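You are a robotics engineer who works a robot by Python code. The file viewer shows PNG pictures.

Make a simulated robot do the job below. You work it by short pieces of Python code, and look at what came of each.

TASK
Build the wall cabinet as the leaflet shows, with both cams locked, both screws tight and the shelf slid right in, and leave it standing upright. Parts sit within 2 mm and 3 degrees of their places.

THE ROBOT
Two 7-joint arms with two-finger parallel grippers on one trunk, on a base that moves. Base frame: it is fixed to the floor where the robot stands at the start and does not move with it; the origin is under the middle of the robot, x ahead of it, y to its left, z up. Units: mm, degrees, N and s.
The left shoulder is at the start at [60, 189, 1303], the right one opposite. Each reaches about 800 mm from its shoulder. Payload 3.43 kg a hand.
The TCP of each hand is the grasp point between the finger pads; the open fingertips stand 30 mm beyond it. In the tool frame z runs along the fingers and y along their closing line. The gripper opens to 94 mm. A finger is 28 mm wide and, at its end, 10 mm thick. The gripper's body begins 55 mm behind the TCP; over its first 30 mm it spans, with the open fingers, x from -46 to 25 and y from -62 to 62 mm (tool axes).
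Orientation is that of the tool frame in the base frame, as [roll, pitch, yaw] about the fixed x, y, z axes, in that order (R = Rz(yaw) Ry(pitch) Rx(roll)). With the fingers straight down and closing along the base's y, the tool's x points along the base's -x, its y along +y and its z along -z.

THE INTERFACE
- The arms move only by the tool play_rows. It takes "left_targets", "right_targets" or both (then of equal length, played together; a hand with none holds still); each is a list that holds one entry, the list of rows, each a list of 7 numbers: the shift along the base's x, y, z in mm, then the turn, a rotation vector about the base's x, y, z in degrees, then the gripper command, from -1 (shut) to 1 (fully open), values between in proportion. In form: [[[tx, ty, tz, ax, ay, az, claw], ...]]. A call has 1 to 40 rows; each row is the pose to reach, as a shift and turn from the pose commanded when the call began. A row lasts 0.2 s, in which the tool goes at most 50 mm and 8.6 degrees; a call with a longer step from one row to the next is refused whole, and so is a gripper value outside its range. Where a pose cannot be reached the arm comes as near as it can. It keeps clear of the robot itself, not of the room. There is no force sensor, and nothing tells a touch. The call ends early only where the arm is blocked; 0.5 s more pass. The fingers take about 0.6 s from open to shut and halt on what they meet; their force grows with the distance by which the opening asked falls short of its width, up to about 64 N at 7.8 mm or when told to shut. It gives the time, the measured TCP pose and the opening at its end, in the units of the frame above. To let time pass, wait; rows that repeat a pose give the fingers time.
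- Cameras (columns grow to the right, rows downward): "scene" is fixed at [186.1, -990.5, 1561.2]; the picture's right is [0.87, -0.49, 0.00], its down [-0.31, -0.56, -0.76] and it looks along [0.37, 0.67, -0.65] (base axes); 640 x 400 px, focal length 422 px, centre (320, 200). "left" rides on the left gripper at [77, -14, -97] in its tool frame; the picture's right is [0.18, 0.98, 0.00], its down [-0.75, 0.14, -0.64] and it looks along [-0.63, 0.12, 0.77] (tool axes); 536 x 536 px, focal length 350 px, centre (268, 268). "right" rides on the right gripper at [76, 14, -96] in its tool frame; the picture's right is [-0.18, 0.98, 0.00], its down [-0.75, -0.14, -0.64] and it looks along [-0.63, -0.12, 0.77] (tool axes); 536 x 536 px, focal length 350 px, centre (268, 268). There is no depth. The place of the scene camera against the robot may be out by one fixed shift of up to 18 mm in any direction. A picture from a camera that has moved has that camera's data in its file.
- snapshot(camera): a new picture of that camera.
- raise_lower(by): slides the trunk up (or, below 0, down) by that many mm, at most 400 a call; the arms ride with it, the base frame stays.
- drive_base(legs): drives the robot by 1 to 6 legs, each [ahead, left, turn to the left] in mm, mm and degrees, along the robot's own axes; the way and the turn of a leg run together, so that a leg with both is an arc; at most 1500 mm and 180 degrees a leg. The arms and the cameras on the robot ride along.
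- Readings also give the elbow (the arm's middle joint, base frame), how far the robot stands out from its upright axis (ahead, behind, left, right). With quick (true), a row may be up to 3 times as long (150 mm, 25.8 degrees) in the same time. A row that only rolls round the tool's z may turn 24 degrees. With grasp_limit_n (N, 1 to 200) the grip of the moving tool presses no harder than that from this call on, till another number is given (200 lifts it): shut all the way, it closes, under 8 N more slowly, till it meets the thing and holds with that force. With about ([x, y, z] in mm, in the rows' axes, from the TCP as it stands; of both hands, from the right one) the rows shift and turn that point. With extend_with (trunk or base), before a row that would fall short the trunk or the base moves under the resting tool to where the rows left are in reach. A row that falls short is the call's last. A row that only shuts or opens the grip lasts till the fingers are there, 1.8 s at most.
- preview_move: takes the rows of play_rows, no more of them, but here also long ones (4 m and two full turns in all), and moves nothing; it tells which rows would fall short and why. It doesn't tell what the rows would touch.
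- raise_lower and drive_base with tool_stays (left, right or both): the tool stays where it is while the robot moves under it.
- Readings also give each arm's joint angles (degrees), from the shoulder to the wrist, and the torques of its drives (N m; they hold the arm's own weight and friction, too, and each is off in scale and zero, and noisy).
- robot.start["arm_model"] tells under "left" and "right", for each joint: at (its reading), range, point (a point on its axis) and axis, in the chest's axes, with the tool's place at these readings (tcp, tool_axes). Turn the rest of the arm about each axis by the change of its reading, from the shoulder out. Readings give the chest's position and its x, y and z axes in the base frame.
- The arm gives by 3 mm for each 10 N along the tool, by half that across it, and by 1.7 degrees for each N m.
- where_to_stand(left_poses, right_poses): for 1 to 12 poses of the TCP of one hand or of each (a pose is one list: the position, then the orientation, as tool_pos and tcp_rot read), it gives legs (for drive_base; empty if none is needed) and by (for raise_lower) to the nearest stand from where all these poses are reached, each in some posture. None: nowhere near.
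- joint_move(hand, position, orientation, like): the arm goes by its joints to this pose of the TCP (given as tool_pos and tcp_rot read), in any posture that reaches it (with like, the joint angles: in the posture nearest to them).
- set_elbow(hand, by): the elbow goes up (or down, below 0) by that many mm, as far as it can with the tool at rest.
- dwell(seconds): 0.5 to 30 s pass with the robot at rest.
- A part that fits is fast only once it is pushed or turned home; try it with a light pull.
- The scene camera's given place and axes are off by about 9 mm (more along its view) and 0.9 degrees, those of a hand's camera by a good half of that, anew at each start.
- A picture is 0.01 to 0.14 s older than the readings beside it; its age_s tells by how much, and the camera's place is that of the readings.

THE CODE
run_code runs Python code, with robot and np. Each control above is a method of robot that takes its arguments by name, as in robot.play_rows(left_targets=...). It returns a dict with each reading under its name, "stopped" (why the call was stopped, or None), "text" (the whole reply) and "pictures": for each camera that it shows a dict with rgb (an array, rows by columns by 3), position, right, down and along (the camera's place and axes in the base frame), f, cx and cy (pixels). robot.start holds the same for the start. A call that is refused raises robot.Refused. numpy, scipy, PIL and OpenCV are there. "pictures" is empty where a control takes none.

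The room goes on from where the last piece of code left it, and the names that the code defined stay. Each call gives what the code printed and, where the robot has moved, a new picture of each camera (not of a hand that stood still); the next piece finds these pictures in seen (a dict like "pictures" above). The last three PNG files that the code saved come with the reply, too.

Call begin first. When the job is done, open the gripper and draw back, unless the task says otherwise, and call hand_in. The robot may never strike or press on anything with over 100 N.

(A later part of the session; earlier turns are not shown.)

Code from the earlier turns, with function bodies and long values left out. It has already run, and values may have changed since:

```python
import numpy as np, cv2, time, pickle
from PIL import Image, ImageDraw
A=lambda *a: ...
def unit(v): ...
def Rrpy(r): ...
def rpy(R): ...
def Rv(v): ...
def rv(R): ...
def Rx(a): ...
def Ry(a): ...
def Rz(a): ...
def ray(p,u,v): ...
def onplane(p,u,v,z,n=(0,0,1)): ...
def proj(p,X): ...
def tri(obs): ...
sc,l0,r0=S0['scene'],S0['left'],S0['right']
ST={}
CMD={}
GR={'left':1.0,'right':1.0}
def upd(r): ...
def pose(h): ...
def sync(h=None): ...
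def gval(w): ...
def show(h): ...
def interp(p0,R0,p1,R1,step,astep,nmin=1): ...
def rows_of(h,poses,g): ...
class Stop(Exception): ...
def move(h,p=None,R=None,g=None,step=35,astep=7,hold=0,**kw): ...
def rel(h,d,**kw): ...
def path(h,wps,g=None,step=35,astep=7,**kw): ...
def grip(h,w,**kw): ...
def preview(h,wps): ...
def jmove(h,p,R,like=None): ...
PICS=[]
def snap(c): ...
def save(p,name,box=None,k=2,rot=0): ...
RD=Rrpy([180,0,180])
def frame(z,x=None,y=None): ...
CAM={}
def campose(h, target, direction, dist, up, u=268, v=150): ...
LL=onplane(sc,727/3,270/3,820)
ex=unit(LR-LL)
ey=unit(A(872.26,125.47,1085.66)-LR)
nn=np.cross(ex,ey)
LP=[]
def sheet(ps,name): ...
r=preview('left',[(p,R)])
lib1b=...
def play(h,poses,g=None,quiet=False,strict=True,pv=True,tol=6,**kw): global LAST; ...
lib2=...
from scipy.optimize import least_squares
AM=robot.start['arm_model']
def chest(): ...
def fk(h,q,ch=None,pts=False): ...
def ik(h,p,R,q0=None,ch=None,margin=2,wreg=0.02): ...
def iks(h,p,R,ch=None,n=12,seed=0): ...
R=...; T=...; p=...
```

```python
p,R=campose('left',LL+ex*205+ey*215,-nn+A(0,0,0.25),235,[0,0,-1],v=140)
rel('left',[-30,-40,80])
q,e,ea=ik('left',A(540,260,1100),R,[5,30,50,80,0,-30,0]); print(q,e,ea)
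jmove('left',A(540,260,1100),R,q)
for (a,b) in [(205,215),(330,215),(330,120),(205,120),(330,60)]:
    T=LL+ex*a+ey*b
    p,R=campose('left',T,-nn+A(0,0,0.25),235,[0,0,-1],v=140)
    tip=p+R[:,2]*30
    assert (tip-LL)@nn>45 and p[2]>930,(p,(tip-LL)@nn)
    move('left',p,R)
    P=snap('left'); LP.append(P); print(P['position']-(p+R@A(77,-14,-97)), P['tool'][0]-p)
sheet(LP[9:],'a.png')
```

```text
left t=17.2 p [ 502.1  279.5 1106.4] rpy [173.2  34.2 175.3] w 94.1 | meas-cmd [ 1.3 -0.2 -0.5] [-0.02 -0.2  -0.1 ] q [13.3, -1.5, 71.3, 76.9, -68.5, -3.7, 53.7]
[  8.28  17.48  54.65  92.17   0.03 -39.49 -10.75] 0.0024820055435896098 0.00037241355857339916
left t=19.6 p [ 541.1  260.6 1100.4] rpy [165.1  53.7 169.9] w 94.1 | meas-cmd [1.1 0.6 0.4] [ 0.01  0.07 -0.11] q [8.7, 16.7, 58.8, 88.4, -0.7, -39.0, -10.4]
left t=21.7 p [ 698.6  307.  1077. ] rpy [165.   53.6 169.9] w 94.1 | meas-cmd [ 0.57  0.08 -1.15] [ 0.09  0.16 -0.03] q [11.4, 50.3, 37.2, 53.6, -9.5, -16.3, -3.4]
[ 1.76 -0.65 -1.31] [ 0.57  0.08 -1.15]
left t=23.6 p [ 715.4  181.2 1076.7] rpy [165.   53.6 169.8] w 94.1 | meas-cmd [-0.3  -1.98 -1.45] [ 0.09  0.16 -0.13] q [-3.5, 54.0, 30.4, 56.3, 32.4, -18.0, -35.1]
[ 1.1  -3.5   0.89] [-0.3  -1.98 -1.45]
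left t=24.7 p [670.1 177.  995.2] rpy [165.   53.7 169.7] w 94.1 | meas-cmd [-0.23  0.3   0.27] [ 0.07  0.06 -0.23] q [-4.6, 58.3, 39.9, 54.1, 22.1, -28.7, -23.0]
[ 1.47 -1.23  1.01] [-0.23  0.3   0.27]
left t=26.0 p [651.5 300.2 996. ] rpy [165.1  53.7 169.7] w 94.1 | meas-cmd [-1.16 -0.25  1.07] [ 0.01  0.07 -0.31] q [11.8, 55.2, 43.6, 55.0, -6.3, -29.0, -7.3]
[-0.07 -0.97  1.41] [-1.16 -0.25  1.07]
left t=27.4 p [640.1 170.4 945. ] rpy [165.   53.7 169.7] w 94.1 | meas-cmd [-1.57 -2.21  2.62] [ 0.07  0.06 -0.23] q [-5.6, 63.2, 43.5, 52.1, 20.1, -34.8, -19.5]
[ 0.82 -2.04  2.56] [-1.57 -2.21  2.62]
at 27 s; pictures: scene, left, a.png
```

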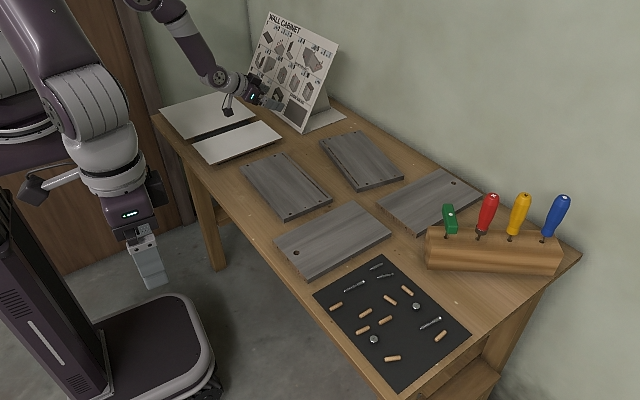

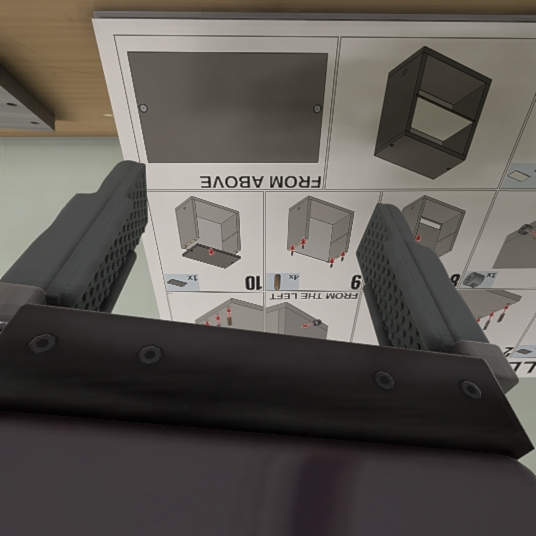

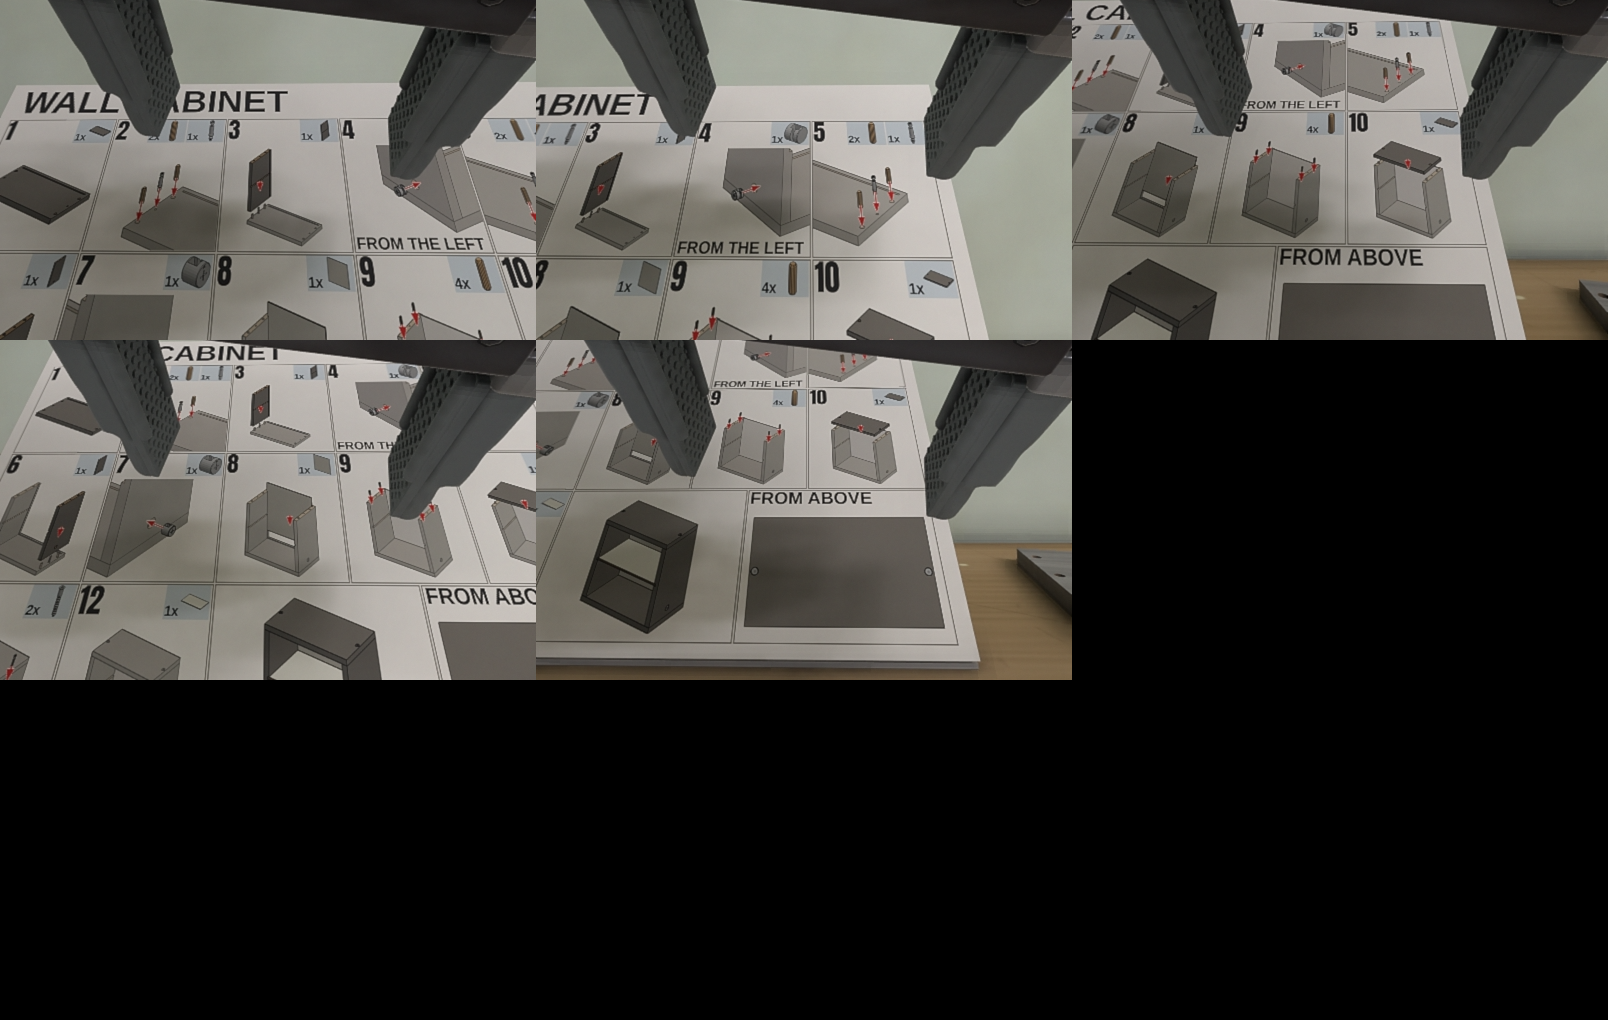

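```python
rel('left',[-100,0,120])
def crop180(P,box,k):
    im=Image.fromarray(P['rgb']).crop((0,0,536,340)).rotate(180).crop(box)
    return im.resize((int(im.width*k),int(im.height*k)),Image.LANCZOS)
def stack(ims,name,horizontal=False):
    ims=[Image.fromarray(i) if isinstance(i,np.ndarray) else i for i in ims]
    if horizontal:
        W=Image.new('RGB',(sum(i.width for i in ims),max(i.height for i in ims))); x=0
        for i in ims: W.paste(i,(x,0)); x+=i.width
    else:
        W=Image.new('RGB',(max(i.width for i in ims),sum(i.height for i in ims))); y=0
        for i in ims: W.paste(i,(0,y)); y+=i.height
    W.save(name)
stack([crop180(LP[0],(150,105,536,260),4),crop180(LP[10],(30,110,410,260),4)],'a.png')
stack([crop180(LP[3],(100,85,480,235),4),crop180(LP[11],(30,105,430,250),4)],'b.png')
stack([crop180(LP[8],(10,110,410,265),4),crop180(LP[13],(30,145,430,305),4)],'c.png')
```

```text
left t=29.2 p [ 542.   172.3 1060.7] rpy [165.   53.7 169.7] w 94.1 | meas-cmd [ 0.33 -0.31 -1.68] [ 0.07  0.06 -0.23] q [-7.2, 25.0, 58.7, 85.0, 18.1, -44.2, -15.0]
at 29 s; pictures: scene, left, a.png, b.png, c.png
```

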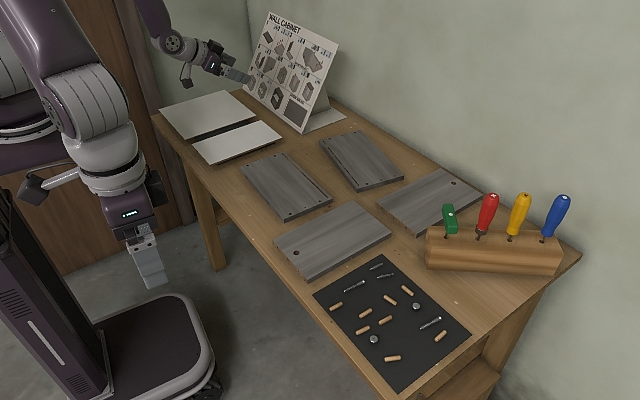

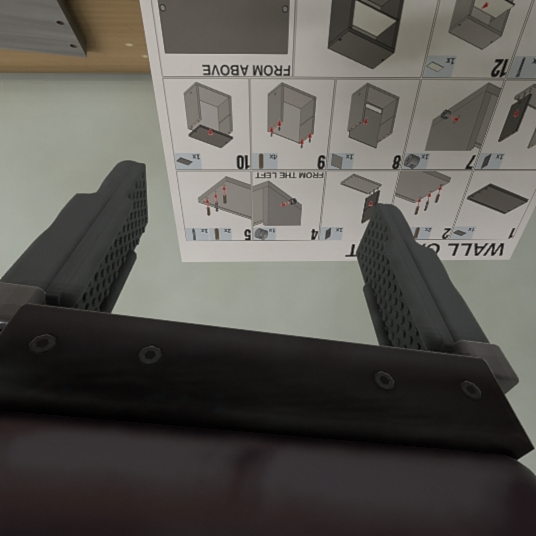

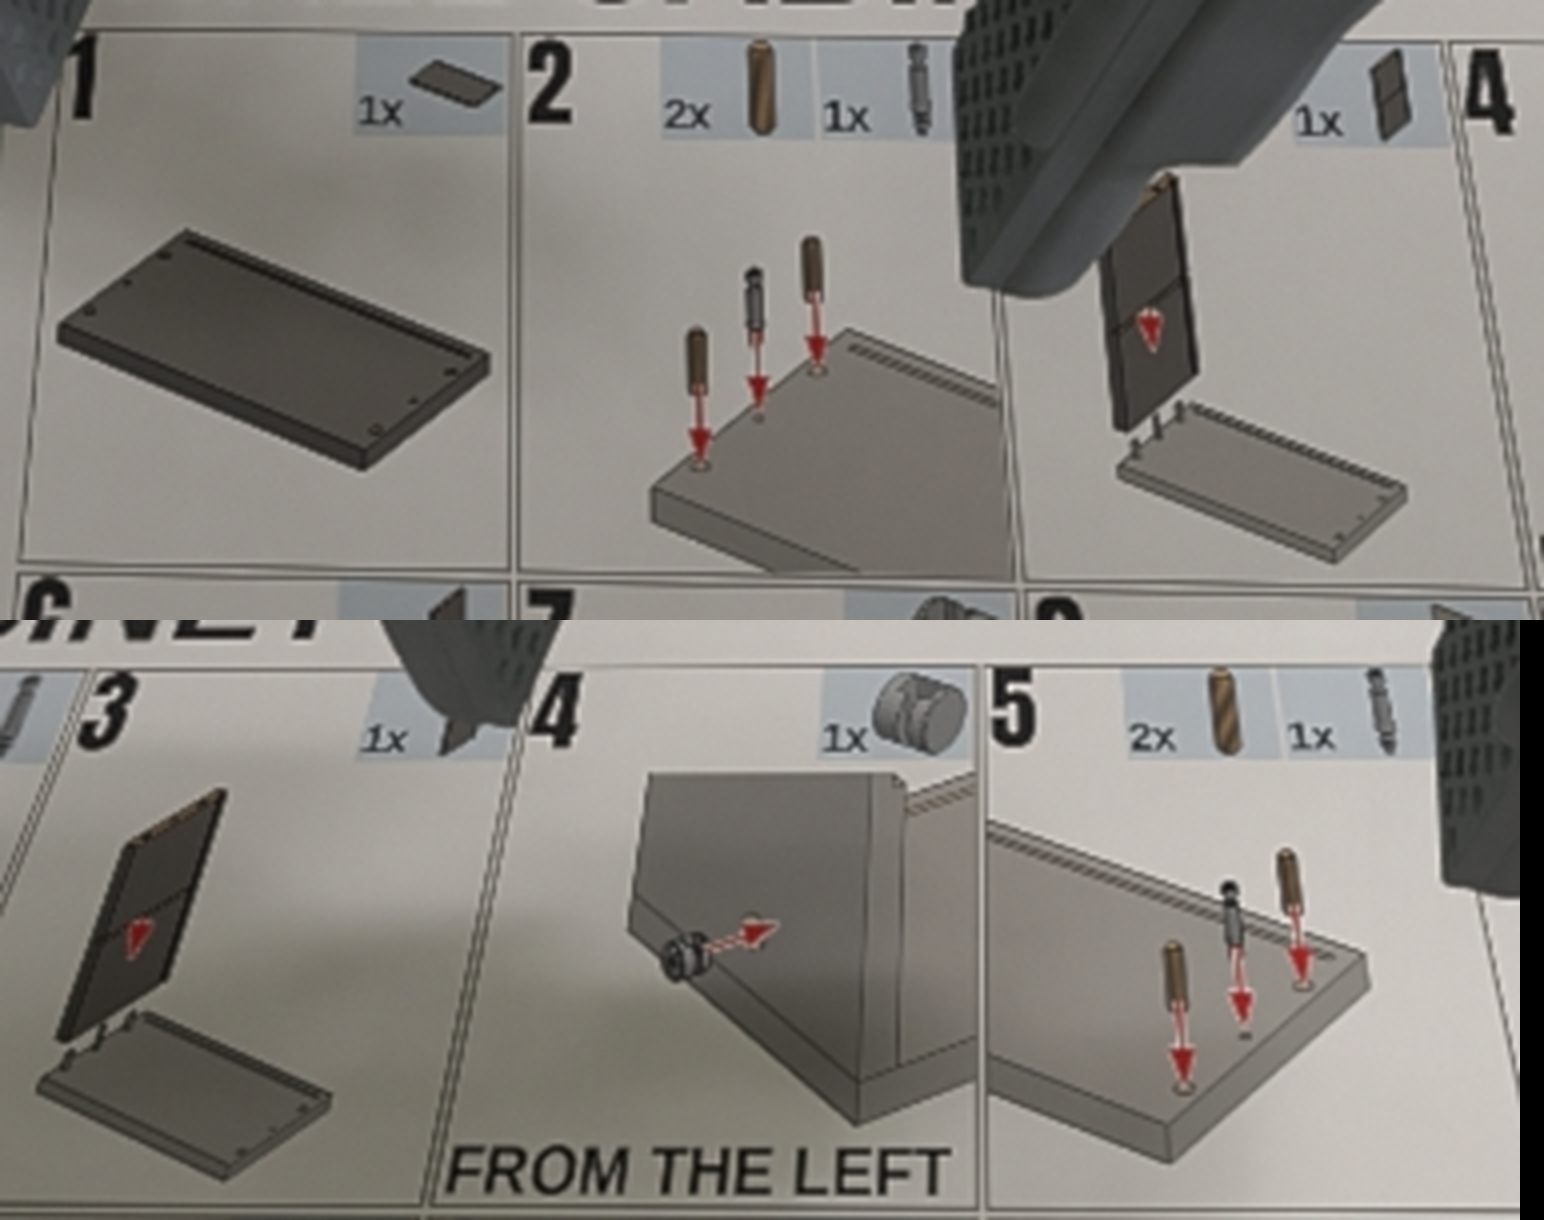

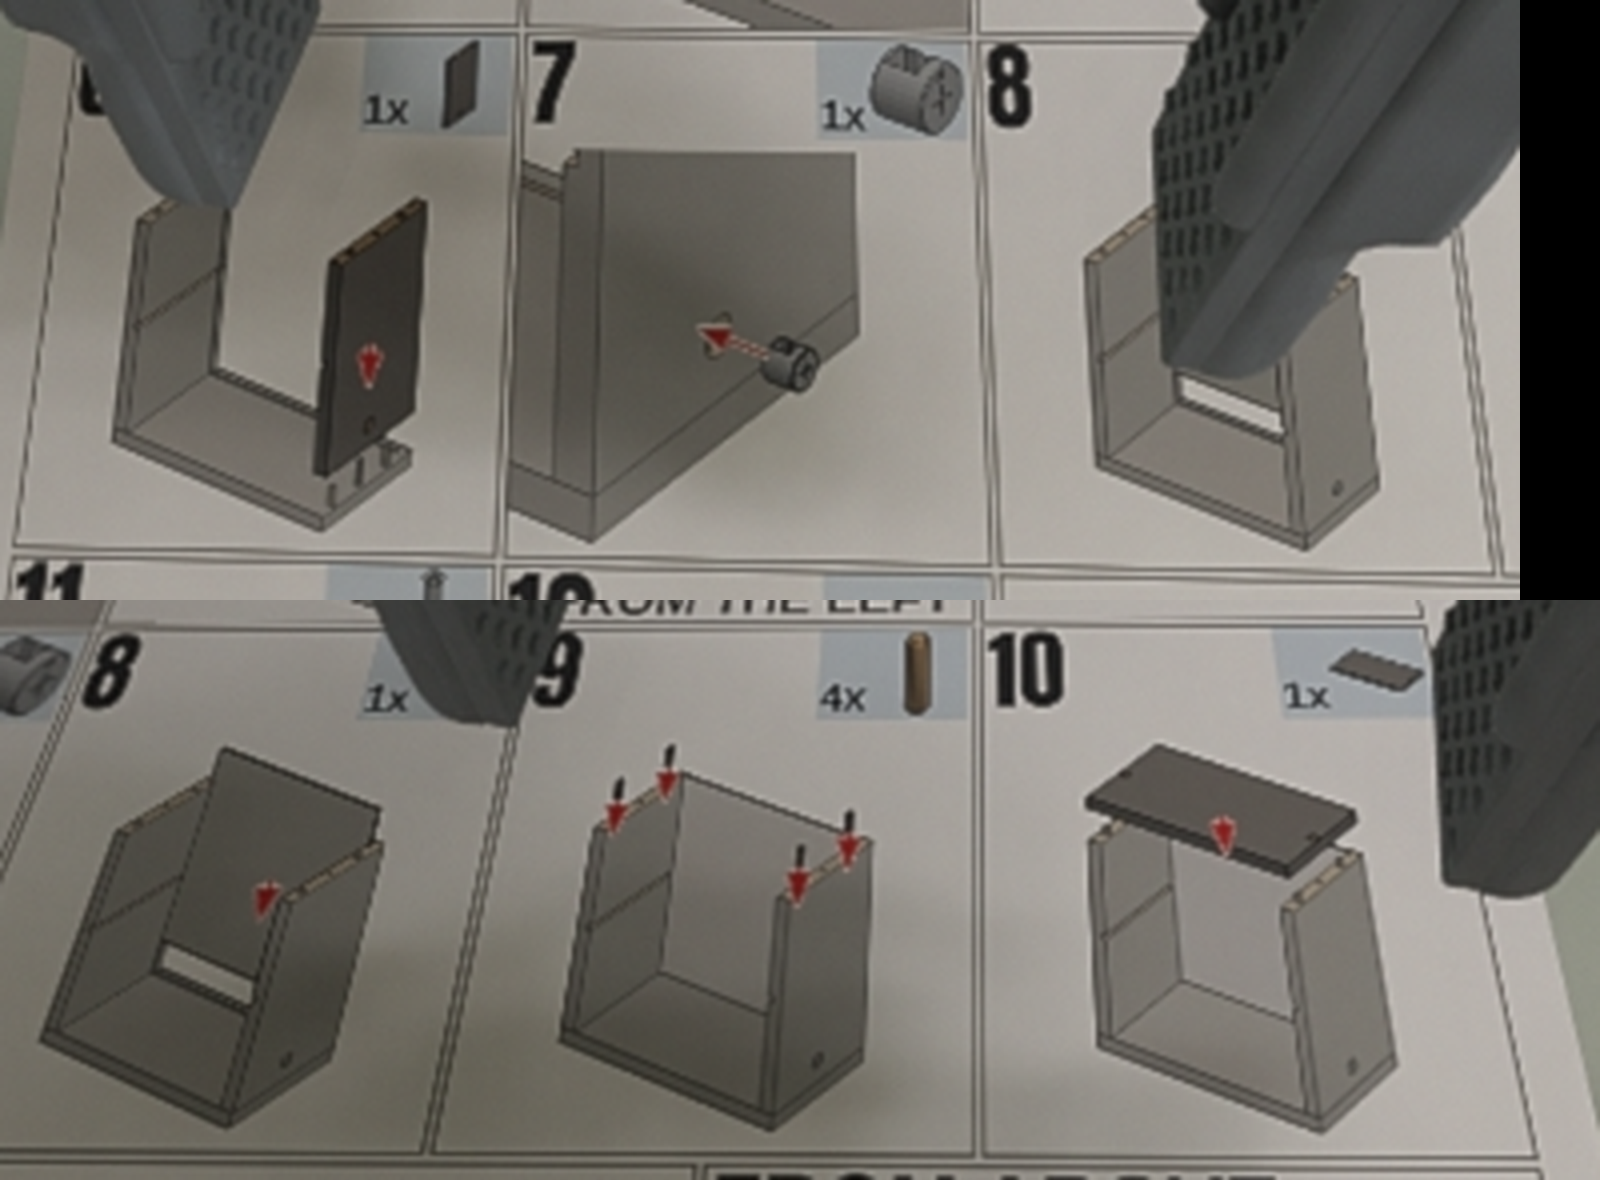

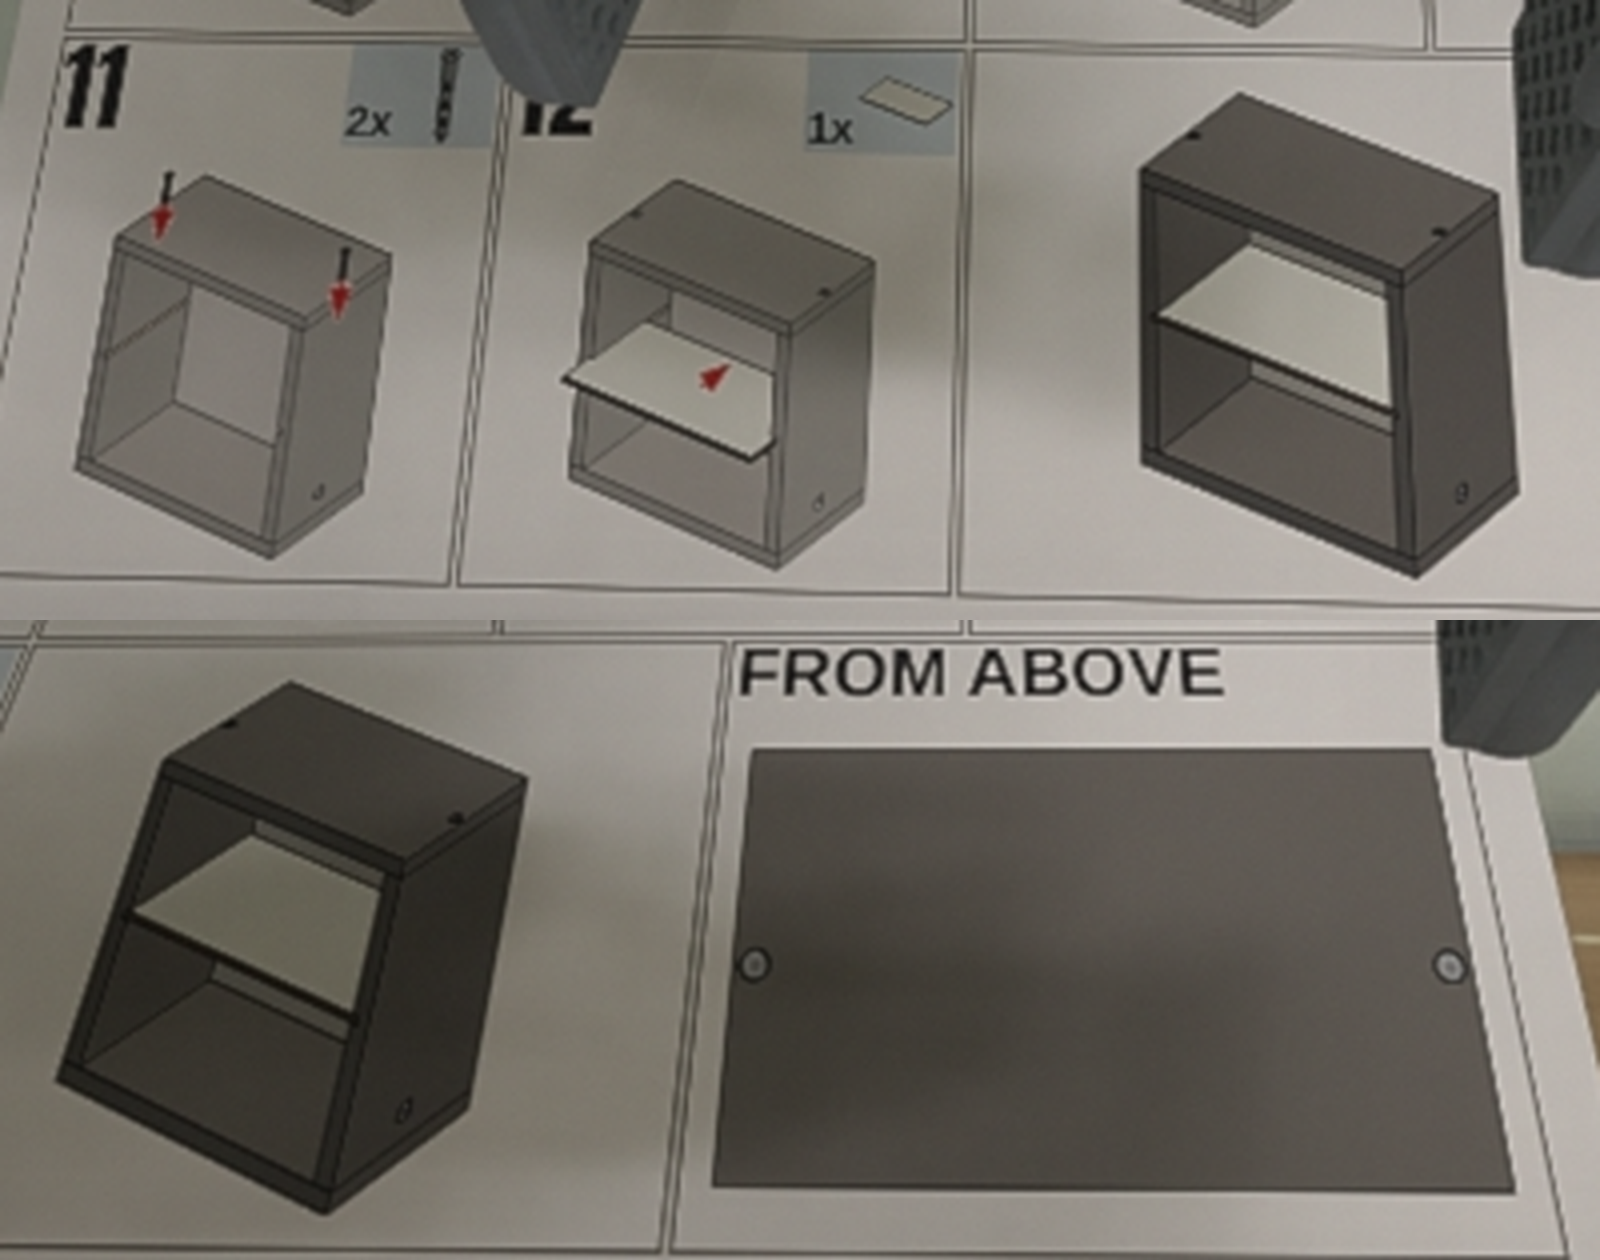

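```python
q,e,ea=ik('left',A(450,100,1060),RD,[0,30,50,80,0,20,0]); print(q,e,ea)
jmove('left',A(450,100,1060),RD,q)
move('left',[480,-60,1000]); PA=snap('left')
sync('right')
move('right',[400,-550,1000],RD); PM=snap('right')
save(PA,'a.png',(0,0,536,340),3,180); save(PM,'b.png',(0,0,536,340),3,180)
```

```text
[-12.91  25.07  43.87  79.41  -0.06  31.64  12.96] 0.0018306200401042325 0.000648822109614502
left t=31.1 p [ 450.1   99.1 1060. ] rpy [-179.9   -0.1  179.9] w 94.1 | meas-cmd [ 0.1 -0.9  0. ] [-0.1  0.1 -0.1] q [-12.7, 26.0, 41.9, 81.2, 0.3, 30.9, 12.3]
left t=33.2 p [ 479.7  -60.7 1001.8] rpy [-179.9   -0.1  179.9] w 94.1 | meas-cmd [-0.3 -0.7  1.8] [-0.1  0.1 -0.1] q [-30.4, 51.7, 31.1, 57.3, 0.3, 39.8, 30.0]
right t=35.3 p [ 399.8 -550.5 1000.3] rpy [179.7  -0.3 180. ] w 93.9 | meas-cmd [-0.2 -0.5  0.3] [ 0.3  0.3 -0. ] q [46.7, 57.0, 21.1, 62.7, -0.1, 39.4, -46.6]
at 35 s; pictures: scene, right, left, a.png, b.png
```

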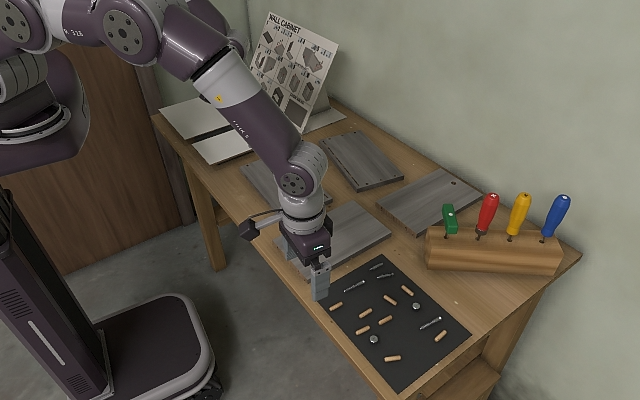

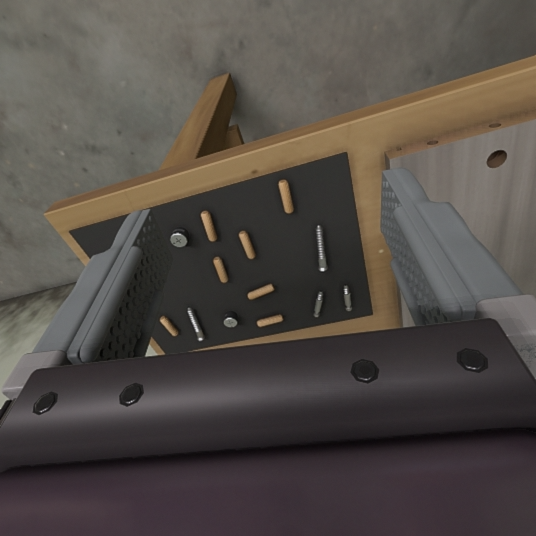

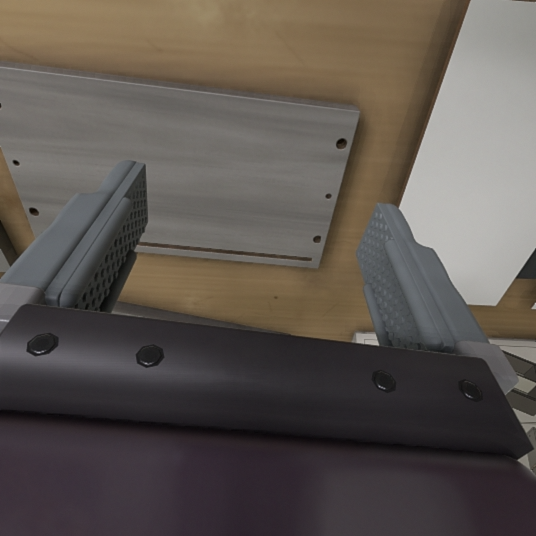

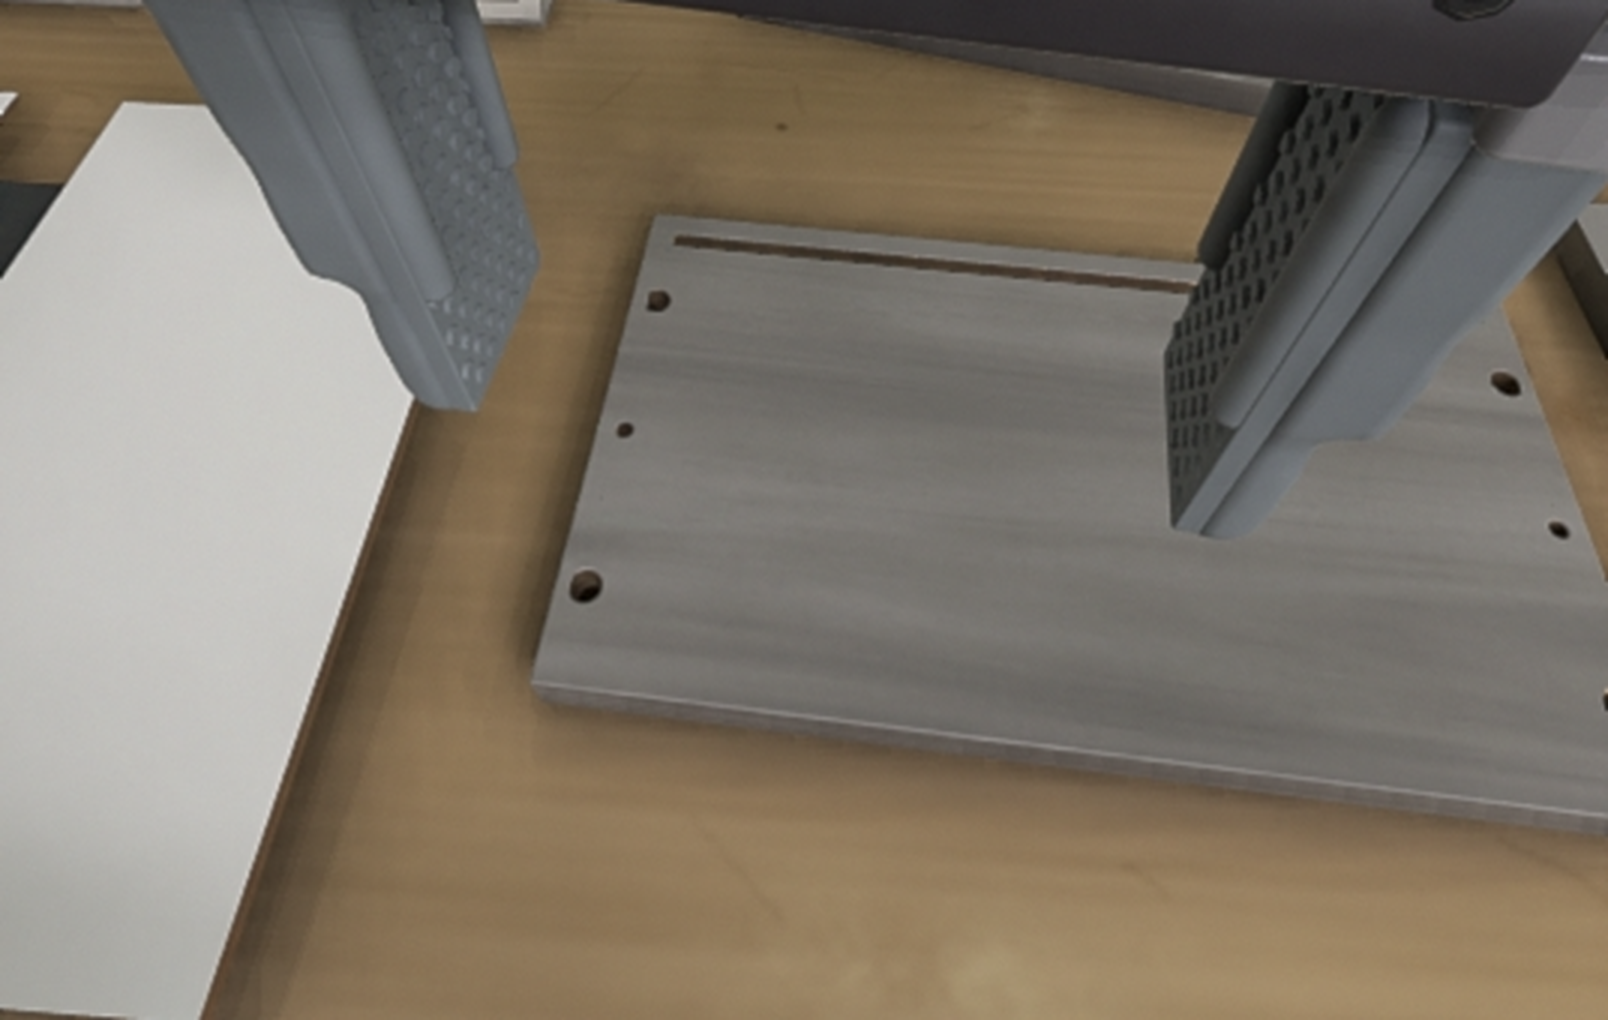

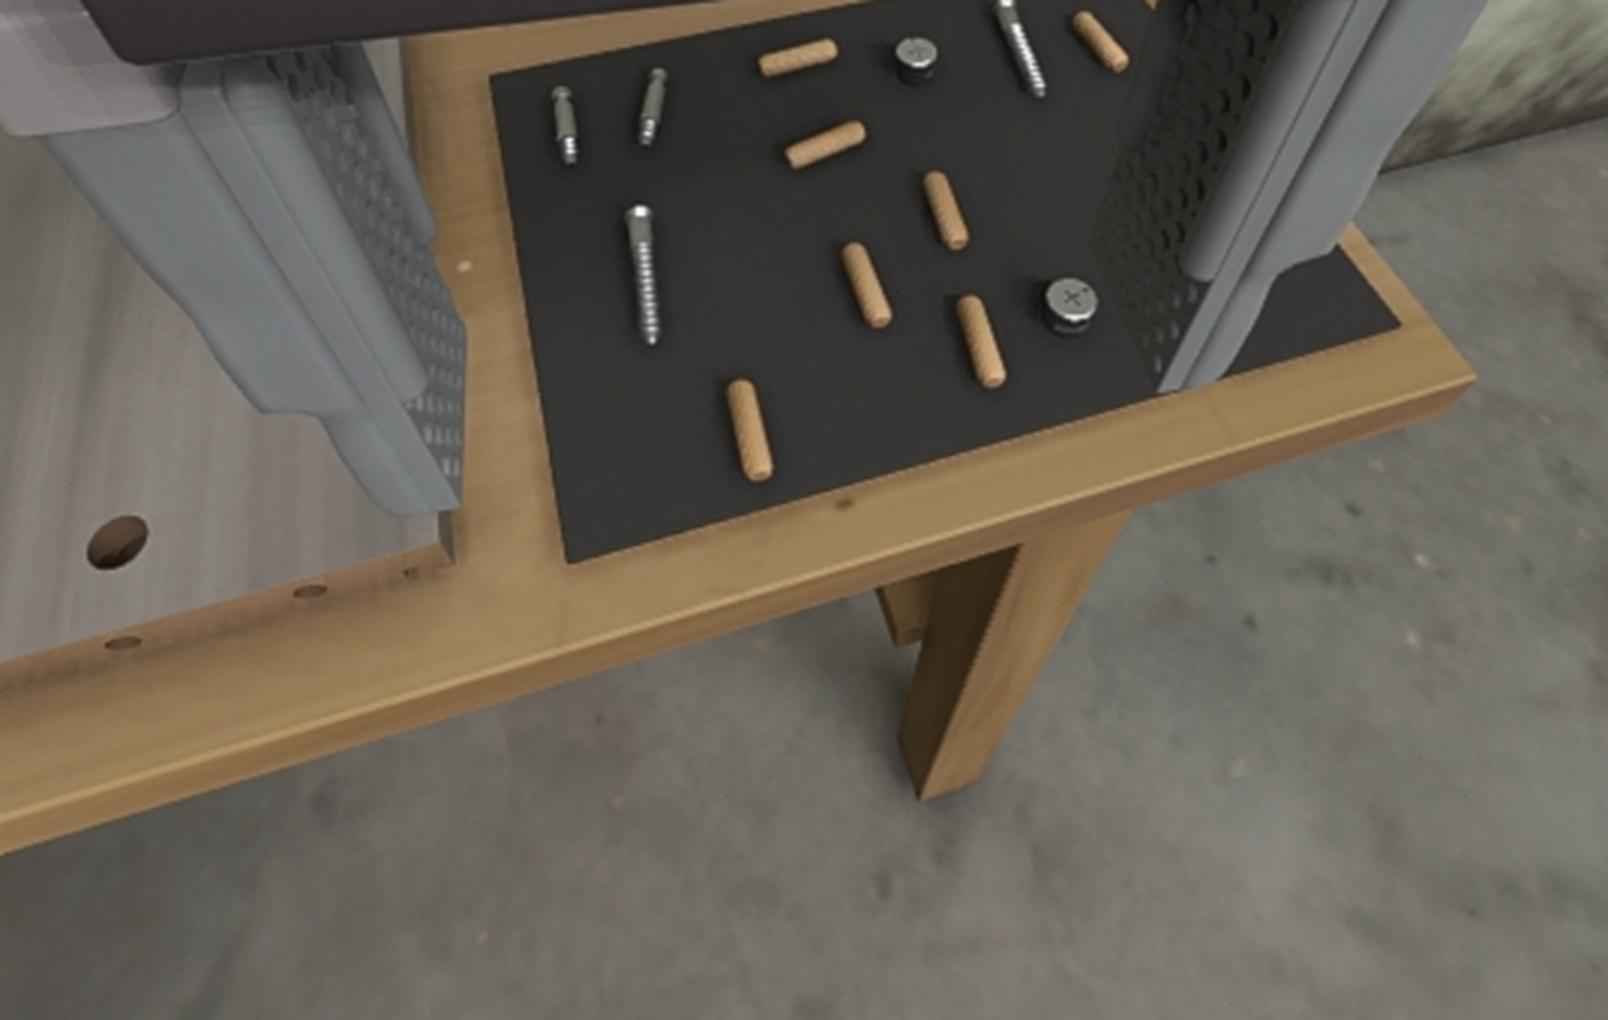

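```python
print('table corner',onplane(PM,45,213,820), onplane(PM,535,69,820), onplane(l0,0,66,820), onplane(l0,535,102,820))
print('leg foot',onplane(PM,228,73,0),onplane(r0,243,136,0))
print('shelf corner',tri([(PM,238,125),(r0,252,185)]))
move('left',[300,-20,1000],Ry(25)@RD)
P=snap('left'); save(P,'a.png',(0,0,536,340),2,180)
move('right',[280,-420,950],Ry(0)@RD); P2=snap('right'); save(P2,'b.png',(0,0,536,340),2,180)
```

```text
table corner [ 449.96 -762.42  820.  ] [ 408.33 -359.5   820.  ] [ 399.17 -343.42  820.  ] [324.46 255.89 820.  ]
leg foot [ 504.99 -677.74    0.  ] [ 509.95 -681.2    -0.  ]
shelf corner (array([ 564.19, -647.91,  282.2 ]), [[-1.1, 0.2], [0.8, -0.2]])
left t=37.1 p [ 300.3  -19.4 1001.3] rpy [ 179.9  -25.1 -179.9] w 94.1 | meas-cmd [0.3 0.6 1.3] [0.09 0.1  0.06] q [-32.3, 37.2, 43.0, 79.4, 19.3, 43.5, 15.6]
right t=39.3 p [ 278.3 -416.7  951.7] rpy [179.9   0.  179.9] w 93.9 | meas-cmd [-1.7  3.3  1.7] [ 0.1 -0.  -0.1] q [46.3, 37.5, 44.0, 94.3, 0.1, 4.2, -46.4]
at 39 s; pictures: scene, right, left, a.png, b.png
```

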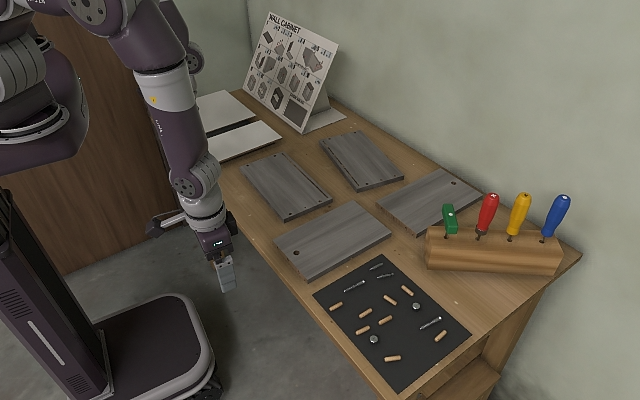

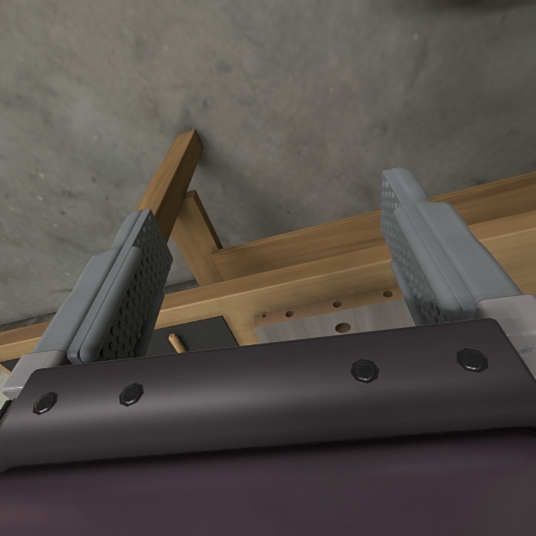

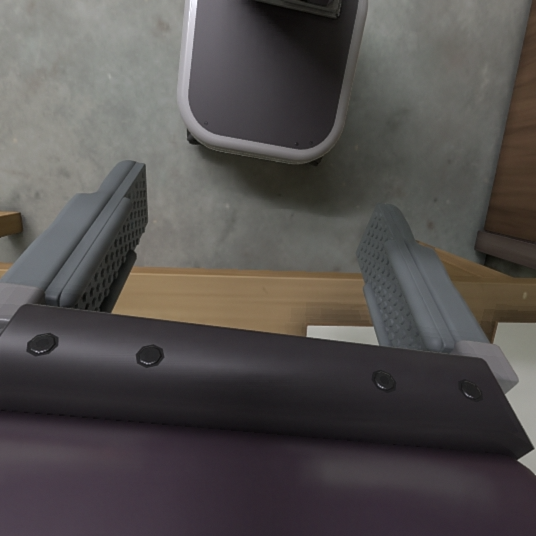

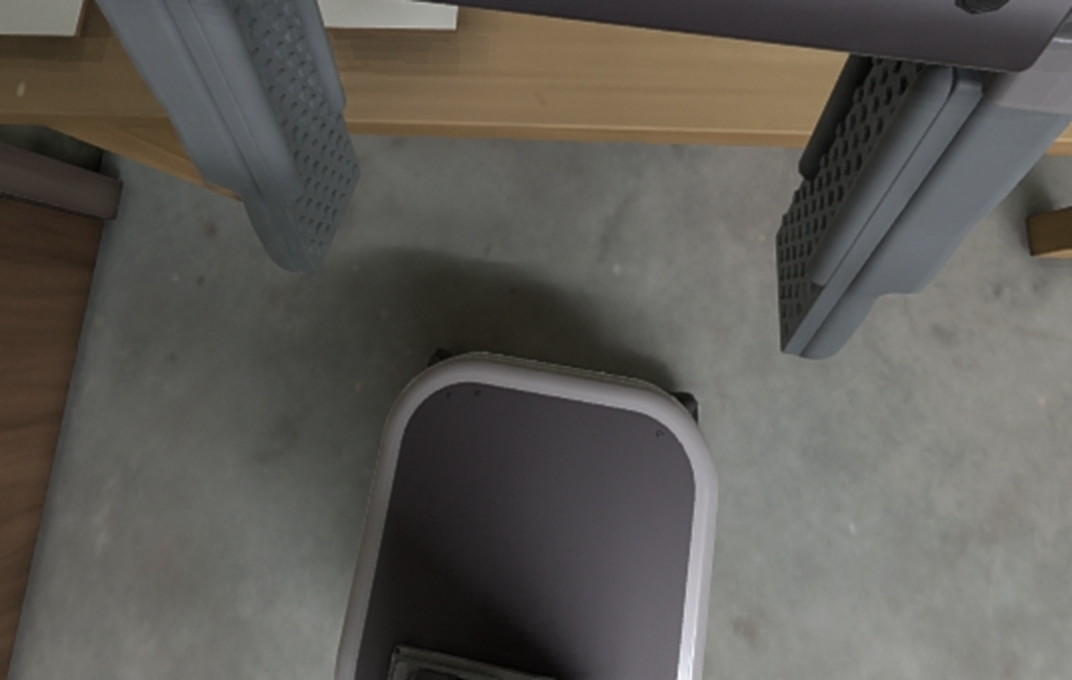

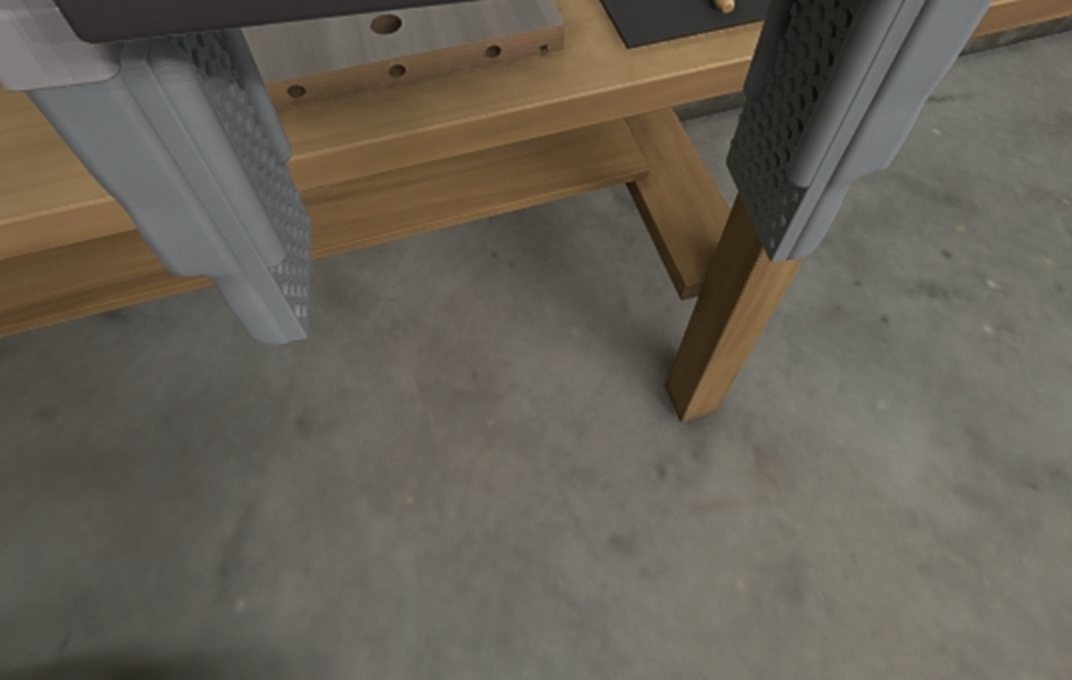

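```python
move('left',[330,100,1120],RD); move('right',[300,-330,1120],RD)
lib3 = r'''
TH=7.1
RT=Rz(TH)     # base = RT @ table
def pose(h): return RT.T@A(ST[h+'_tool_pos']),RT.T@Rrpy(ST[h+'_tcp_rot'])
def chest(): return RT.T@A(ST['chest position']), RT.T@A(ST['chest axes']).T
def base():
    b=ST['robot x, y, heading']; p=RT.T@A(b[0],b[1],0); return A(p[0],p[1],b[2]-TH)
def rows_of(h,poses,g):
    p0,R0=CMD[h]
    gs=g if isinstance(g,(list,tuple)) else [g]*len(poses)
    return [[float(x) for x in list(RT@(p-p0))+list(RT@rv(R@R0.T))+[gg]] for (p,R),gg in zip(poses,gs)]
def show(h):
    p,R=pose(h); c,Rc=CMD[h]
    print(h,'t=%.1f'%ST['time'],'p',p,'rpy',rpy(R).round(1),'w',ST[h+'_grip_width'],'| meas-cmd',(p-c).round(1),rv(R@Rc.T).round(1),'q',np.round(ST[h+'_joint angles']).astype(int))
def jmove(h,p,R,like=None):
    kw={} if like is None else {'like':[float(x) for x in like]}
    r=upd(robot.joint_move(hand=h,position=[float(x) for x in RT@A(p)],orientation=[float(x) for x in rpy(RT@R)],**kw))
    if r['stopped']: print('STOPPED',r['stopped']); sync(h); show(h); raise Stop(r['stopped'])
    CMD[h]=(A(p),R); show(h); return r
def totable(p):
    p=dict(p)
    for k in ('position','right','down','along'): p[k]=RT.T@A(p[k])
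    return p
def snap(c):
    r=robot.snapshot(camera=c); upd(r); p=totable(r['pictures'][c]); p['cam']=c
    p['tools']={h:pose(h) for h in ('left','right')}; p['cmds']=dict(CMD)
    p['q']={h:ST[h+'_joint angles'] for h in ('left','right')}; p['chest']=chest(); p['w']={h:ST[h+'_grip_width'] for h in ('left','right')}
    if c!='scene': p['tool']=pose(c); p['cmd']=CMD[c]
    p['id']=len(PICS); PICS.append(p); return p
def drive(u,v,hd=0,**kw):
    b=base(); d=Rz(-b[2])@A(u-b[0],v-b[1],0); legs=[]
    if np.linalg.norm(d)>3: legs.append([float(d[0]),float(d[1]),0.0])
    if abs(hd-b[2])>0.5: legs.append([0.0,0.0,float(hd-b[2])])
    r=upd(robot.drive_base(legs=legs,**kw)); sync(); print('base',base(),r['stopped'],'stands out',ST['stands out']); return r
def lift(by,**kw):
    r=upd(robot.raise_lower(by=float(by),**kw)); sync(); print('chest',chest()[0],r['stopped']); return r
'''
open('lib3.py','w').write(lib3); exec(lib3); sync()
drive(150,-230,0); show('left'); show('right')
```

```text
left t=41.3 p [ 331.    99.9 1119.4] rpy [179.9   0.2 179.8] w 94.1 | meas-cmd [ 1.  -0.1 -0.6] [ 0.1 -0.2 -0.2] q [-18.2, -1.6, 46.6, 108.6, -0.5, 26.2, 18.4]
right t=43.0 p [ 296.4 -328.2 1122.6] rpy [-179.9    0.  -180. ] w 93.9 | meas-cmd [-3.6  1.8  2.6] [-0.1  0.   0. ] q [30.4, 4.7, 35.6, 118.5, -0.2, 21.2, -30.2]
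base [ 148.41 -227.59   -0.1 ] None stands out [381.0, 263.0, 271.0, 390.0]
left t=45.7 p [ 480.26 -128.85 1119.9 ] rpy [179.8   0.1 179.9] w 94.1 | meas-cmd [0. 0. 0.] [0. 0. 0.] q [-18  -1  47 108   0  26  18]
right t=45.7 p [ 444.21 -557.38 1122.6 ] rpy [-179.9   -0.1 -180. ] w 93.9 | meas-cmd [0. 0. 0.] [0. 0. 0.] q [ 30   5  36 118   0  21 -30]
at 46 s; pictures: scene, right, left
```

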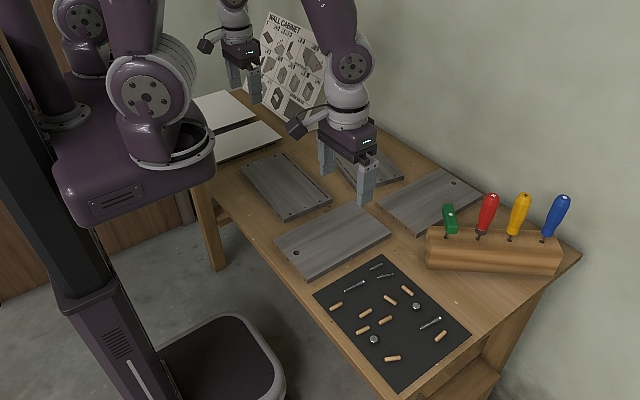

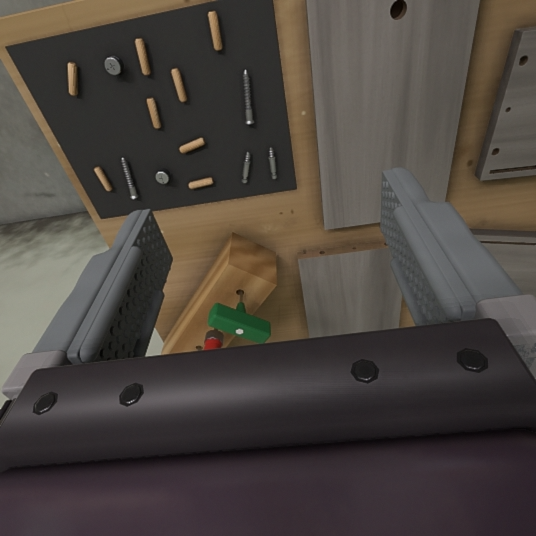

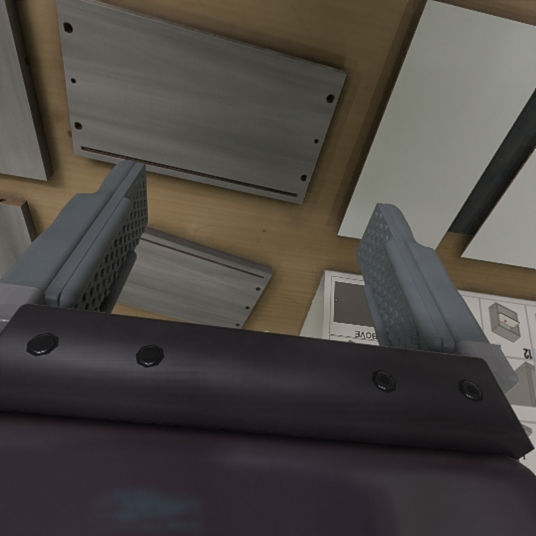

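```python
def down(yaw=0,tilt=0,side=0):
    # fingers down; yaw about z; tilt>0 points the fingers away from the camera side (forward); side about the forward axis
    return Rz(yaw)@Ry(-tilt)@Rx(side)@RD
Ac=A(532,-190,836)
move('right',[380,-620,1120],RD)
CL=[]
specs=[(0,0,0,1040,0,0),(-30,0,0,1000,0,0),(-60,0,0,1000,0,0),(-90,0,0,1000,0,0),(-120,0,0,1020,0,0),(-90,15,0,960,0,40),(-90,-15,0,980,0,0),(-45,0,15,980,0,0),(0,15,0,960,0,60),(30,0,0,1000,0,0),(60,0,0,1000,0,0),(90,0,0,1000,0,0),(90,0,0,920,0,90),(0,0,0,900,0,125),(-90,0,0,900,0,125),(0,-15,0,1000,0,0)]
for yaw,tilt,side,z,du,dv in specs:
    R=down(yaw,tilt,side); t,Rc=CAM['left']
    d=R@Rc@unit([0,(140-268)/350,1]); cz=z+(R@t)[2]
    c=Ac+A(du,dv,0)-d*((cz-836)/-d[2]); p=c-R@t
    try: move('left',p,R,quiet=True)
    except Stop as e: print('skip',yaw,tilt); continue
    P=snap('left'); CL.append(P); print(yaw,p.round(0),(P['tool'][0]-p).round(1),(P['position']-p-R@A(77,-14,-97)).round(1),rv(P['tool'][1]@R.T).round(1))
def sheet(ps,name,k=0.75,cols=4,h=340,rot=180):
    w=int(536*k); hh=int(h*k); W=Image.new('RGB',(w*cols,hh*((len(ps)+cols-1)//cols)))
    for i,P in enumerate(ps):
        W.paste(Image.fromarray(P['rgb']).crop((0,0,536,h)).rotate(rot).resize((w,hh),Image.LANCZOS),(w*(i%cols),hh*(i//cols)))
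    W.save(name)
sheet(CL,'a.png')
```

```text
right t=46.9 p [ 382.11 -620.69 1119.7 ] rpy [180.   0. 180.] w 93.9 | meas-cmd [ 2.1 -0.7 -0.3] [-0.  0.  0.] q [ 50   4  36 120   0  20 -50]
0 [ 502. -196. 1040.] [ 1.2  0.2 -0.7] [ 3.4 -2.  -0.1] [ 0.3  0.2 -0.3]
-30 [ 517. -185. 1000.] [ 1.5 -0.4 -0.3] [ 2.4 -1.5 -0.7] [ 0.2 -0.1 -0.3]
-60 [ 521. -178. 1000.] [ 0.3 -0.6  0.3] [ 1.5 -3.9  1.2] [ 0.2  0.2 -0.3]
-90 [ 529. -174. 1000.] [ 1.3 -0.6 -0.2] [ 1.8 -2.6 -0.3] [ 0.3  0.3 -0.4]
-120 [ 540. -168. 1020.] [1.7 0.  1.3] [-0.2  0.9  1. ] [ 0.2  0.1 -0.3]
-90 [ 531. -113.  960.] [ 1.  -0.2 -0.6] [ 0.8 -0.9  0.3] [ 0.2 -0.  -0.2]
-90 [ 530. -219.  980.] [-1.4 -1.3 -0.5] [ 0.5 -2.3 -2.2] [ 0.1  0.2 -0. ]
-45 [ 496. -211.  980.] [-0.1 -0.1 -1.2] [ 0.6 -2.7  1.5] [-0.1  0.1  0.1]
0 [ 495. -131.  960.] [-1.  -1.4 -0.5] [ 1.1 -2.2  1.5] [-0.2  0.2 -0.3]
PREVIEW left hand would fall short: row 5 (row 5: the arm can't take that pose from this posture; short by 17.0 mm and 6.0 degrees; another posture of the arm reaches the last pose; with extend_with the robot looks for a place from which the rows are in reach)
skip 30 0
60 [ 527. -205. 1000.] [-0.3 -1.4 -0. ] [ 0.2 -1.4 -0. ] [-0.3  0.2 -0.2]
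90 [ 535. -206. 1000.] [-0.3 -1.4 -0.8] [ 0.5 -0.5 -0.9] [-0.2  0.3 -0. ]
90 [530. -87. 920.] [-1.4 -0.1 -0.6] [-0.1 -0.6 -1.1] [-0.2  0.  -0.3]
0 [552. -62. 900.] [ 0.4 -0.9  0.6] [ 2.4 -1.   0. ] [-0.3  0.1 -0.5]
-90 [535. -85. 900.] [ 0.6 -1.   1.4] [ 0.6 -2.4  0.6] [ 0.5  0.3 -0.4]
0 [ 559. -193. 1000.] [-1.5 -2.1 -0.4] [-0.4 -1.8 -1.4] [-0.1  0.4  0. ]
at 76 s; pictures: scene, right, left, a.png
```

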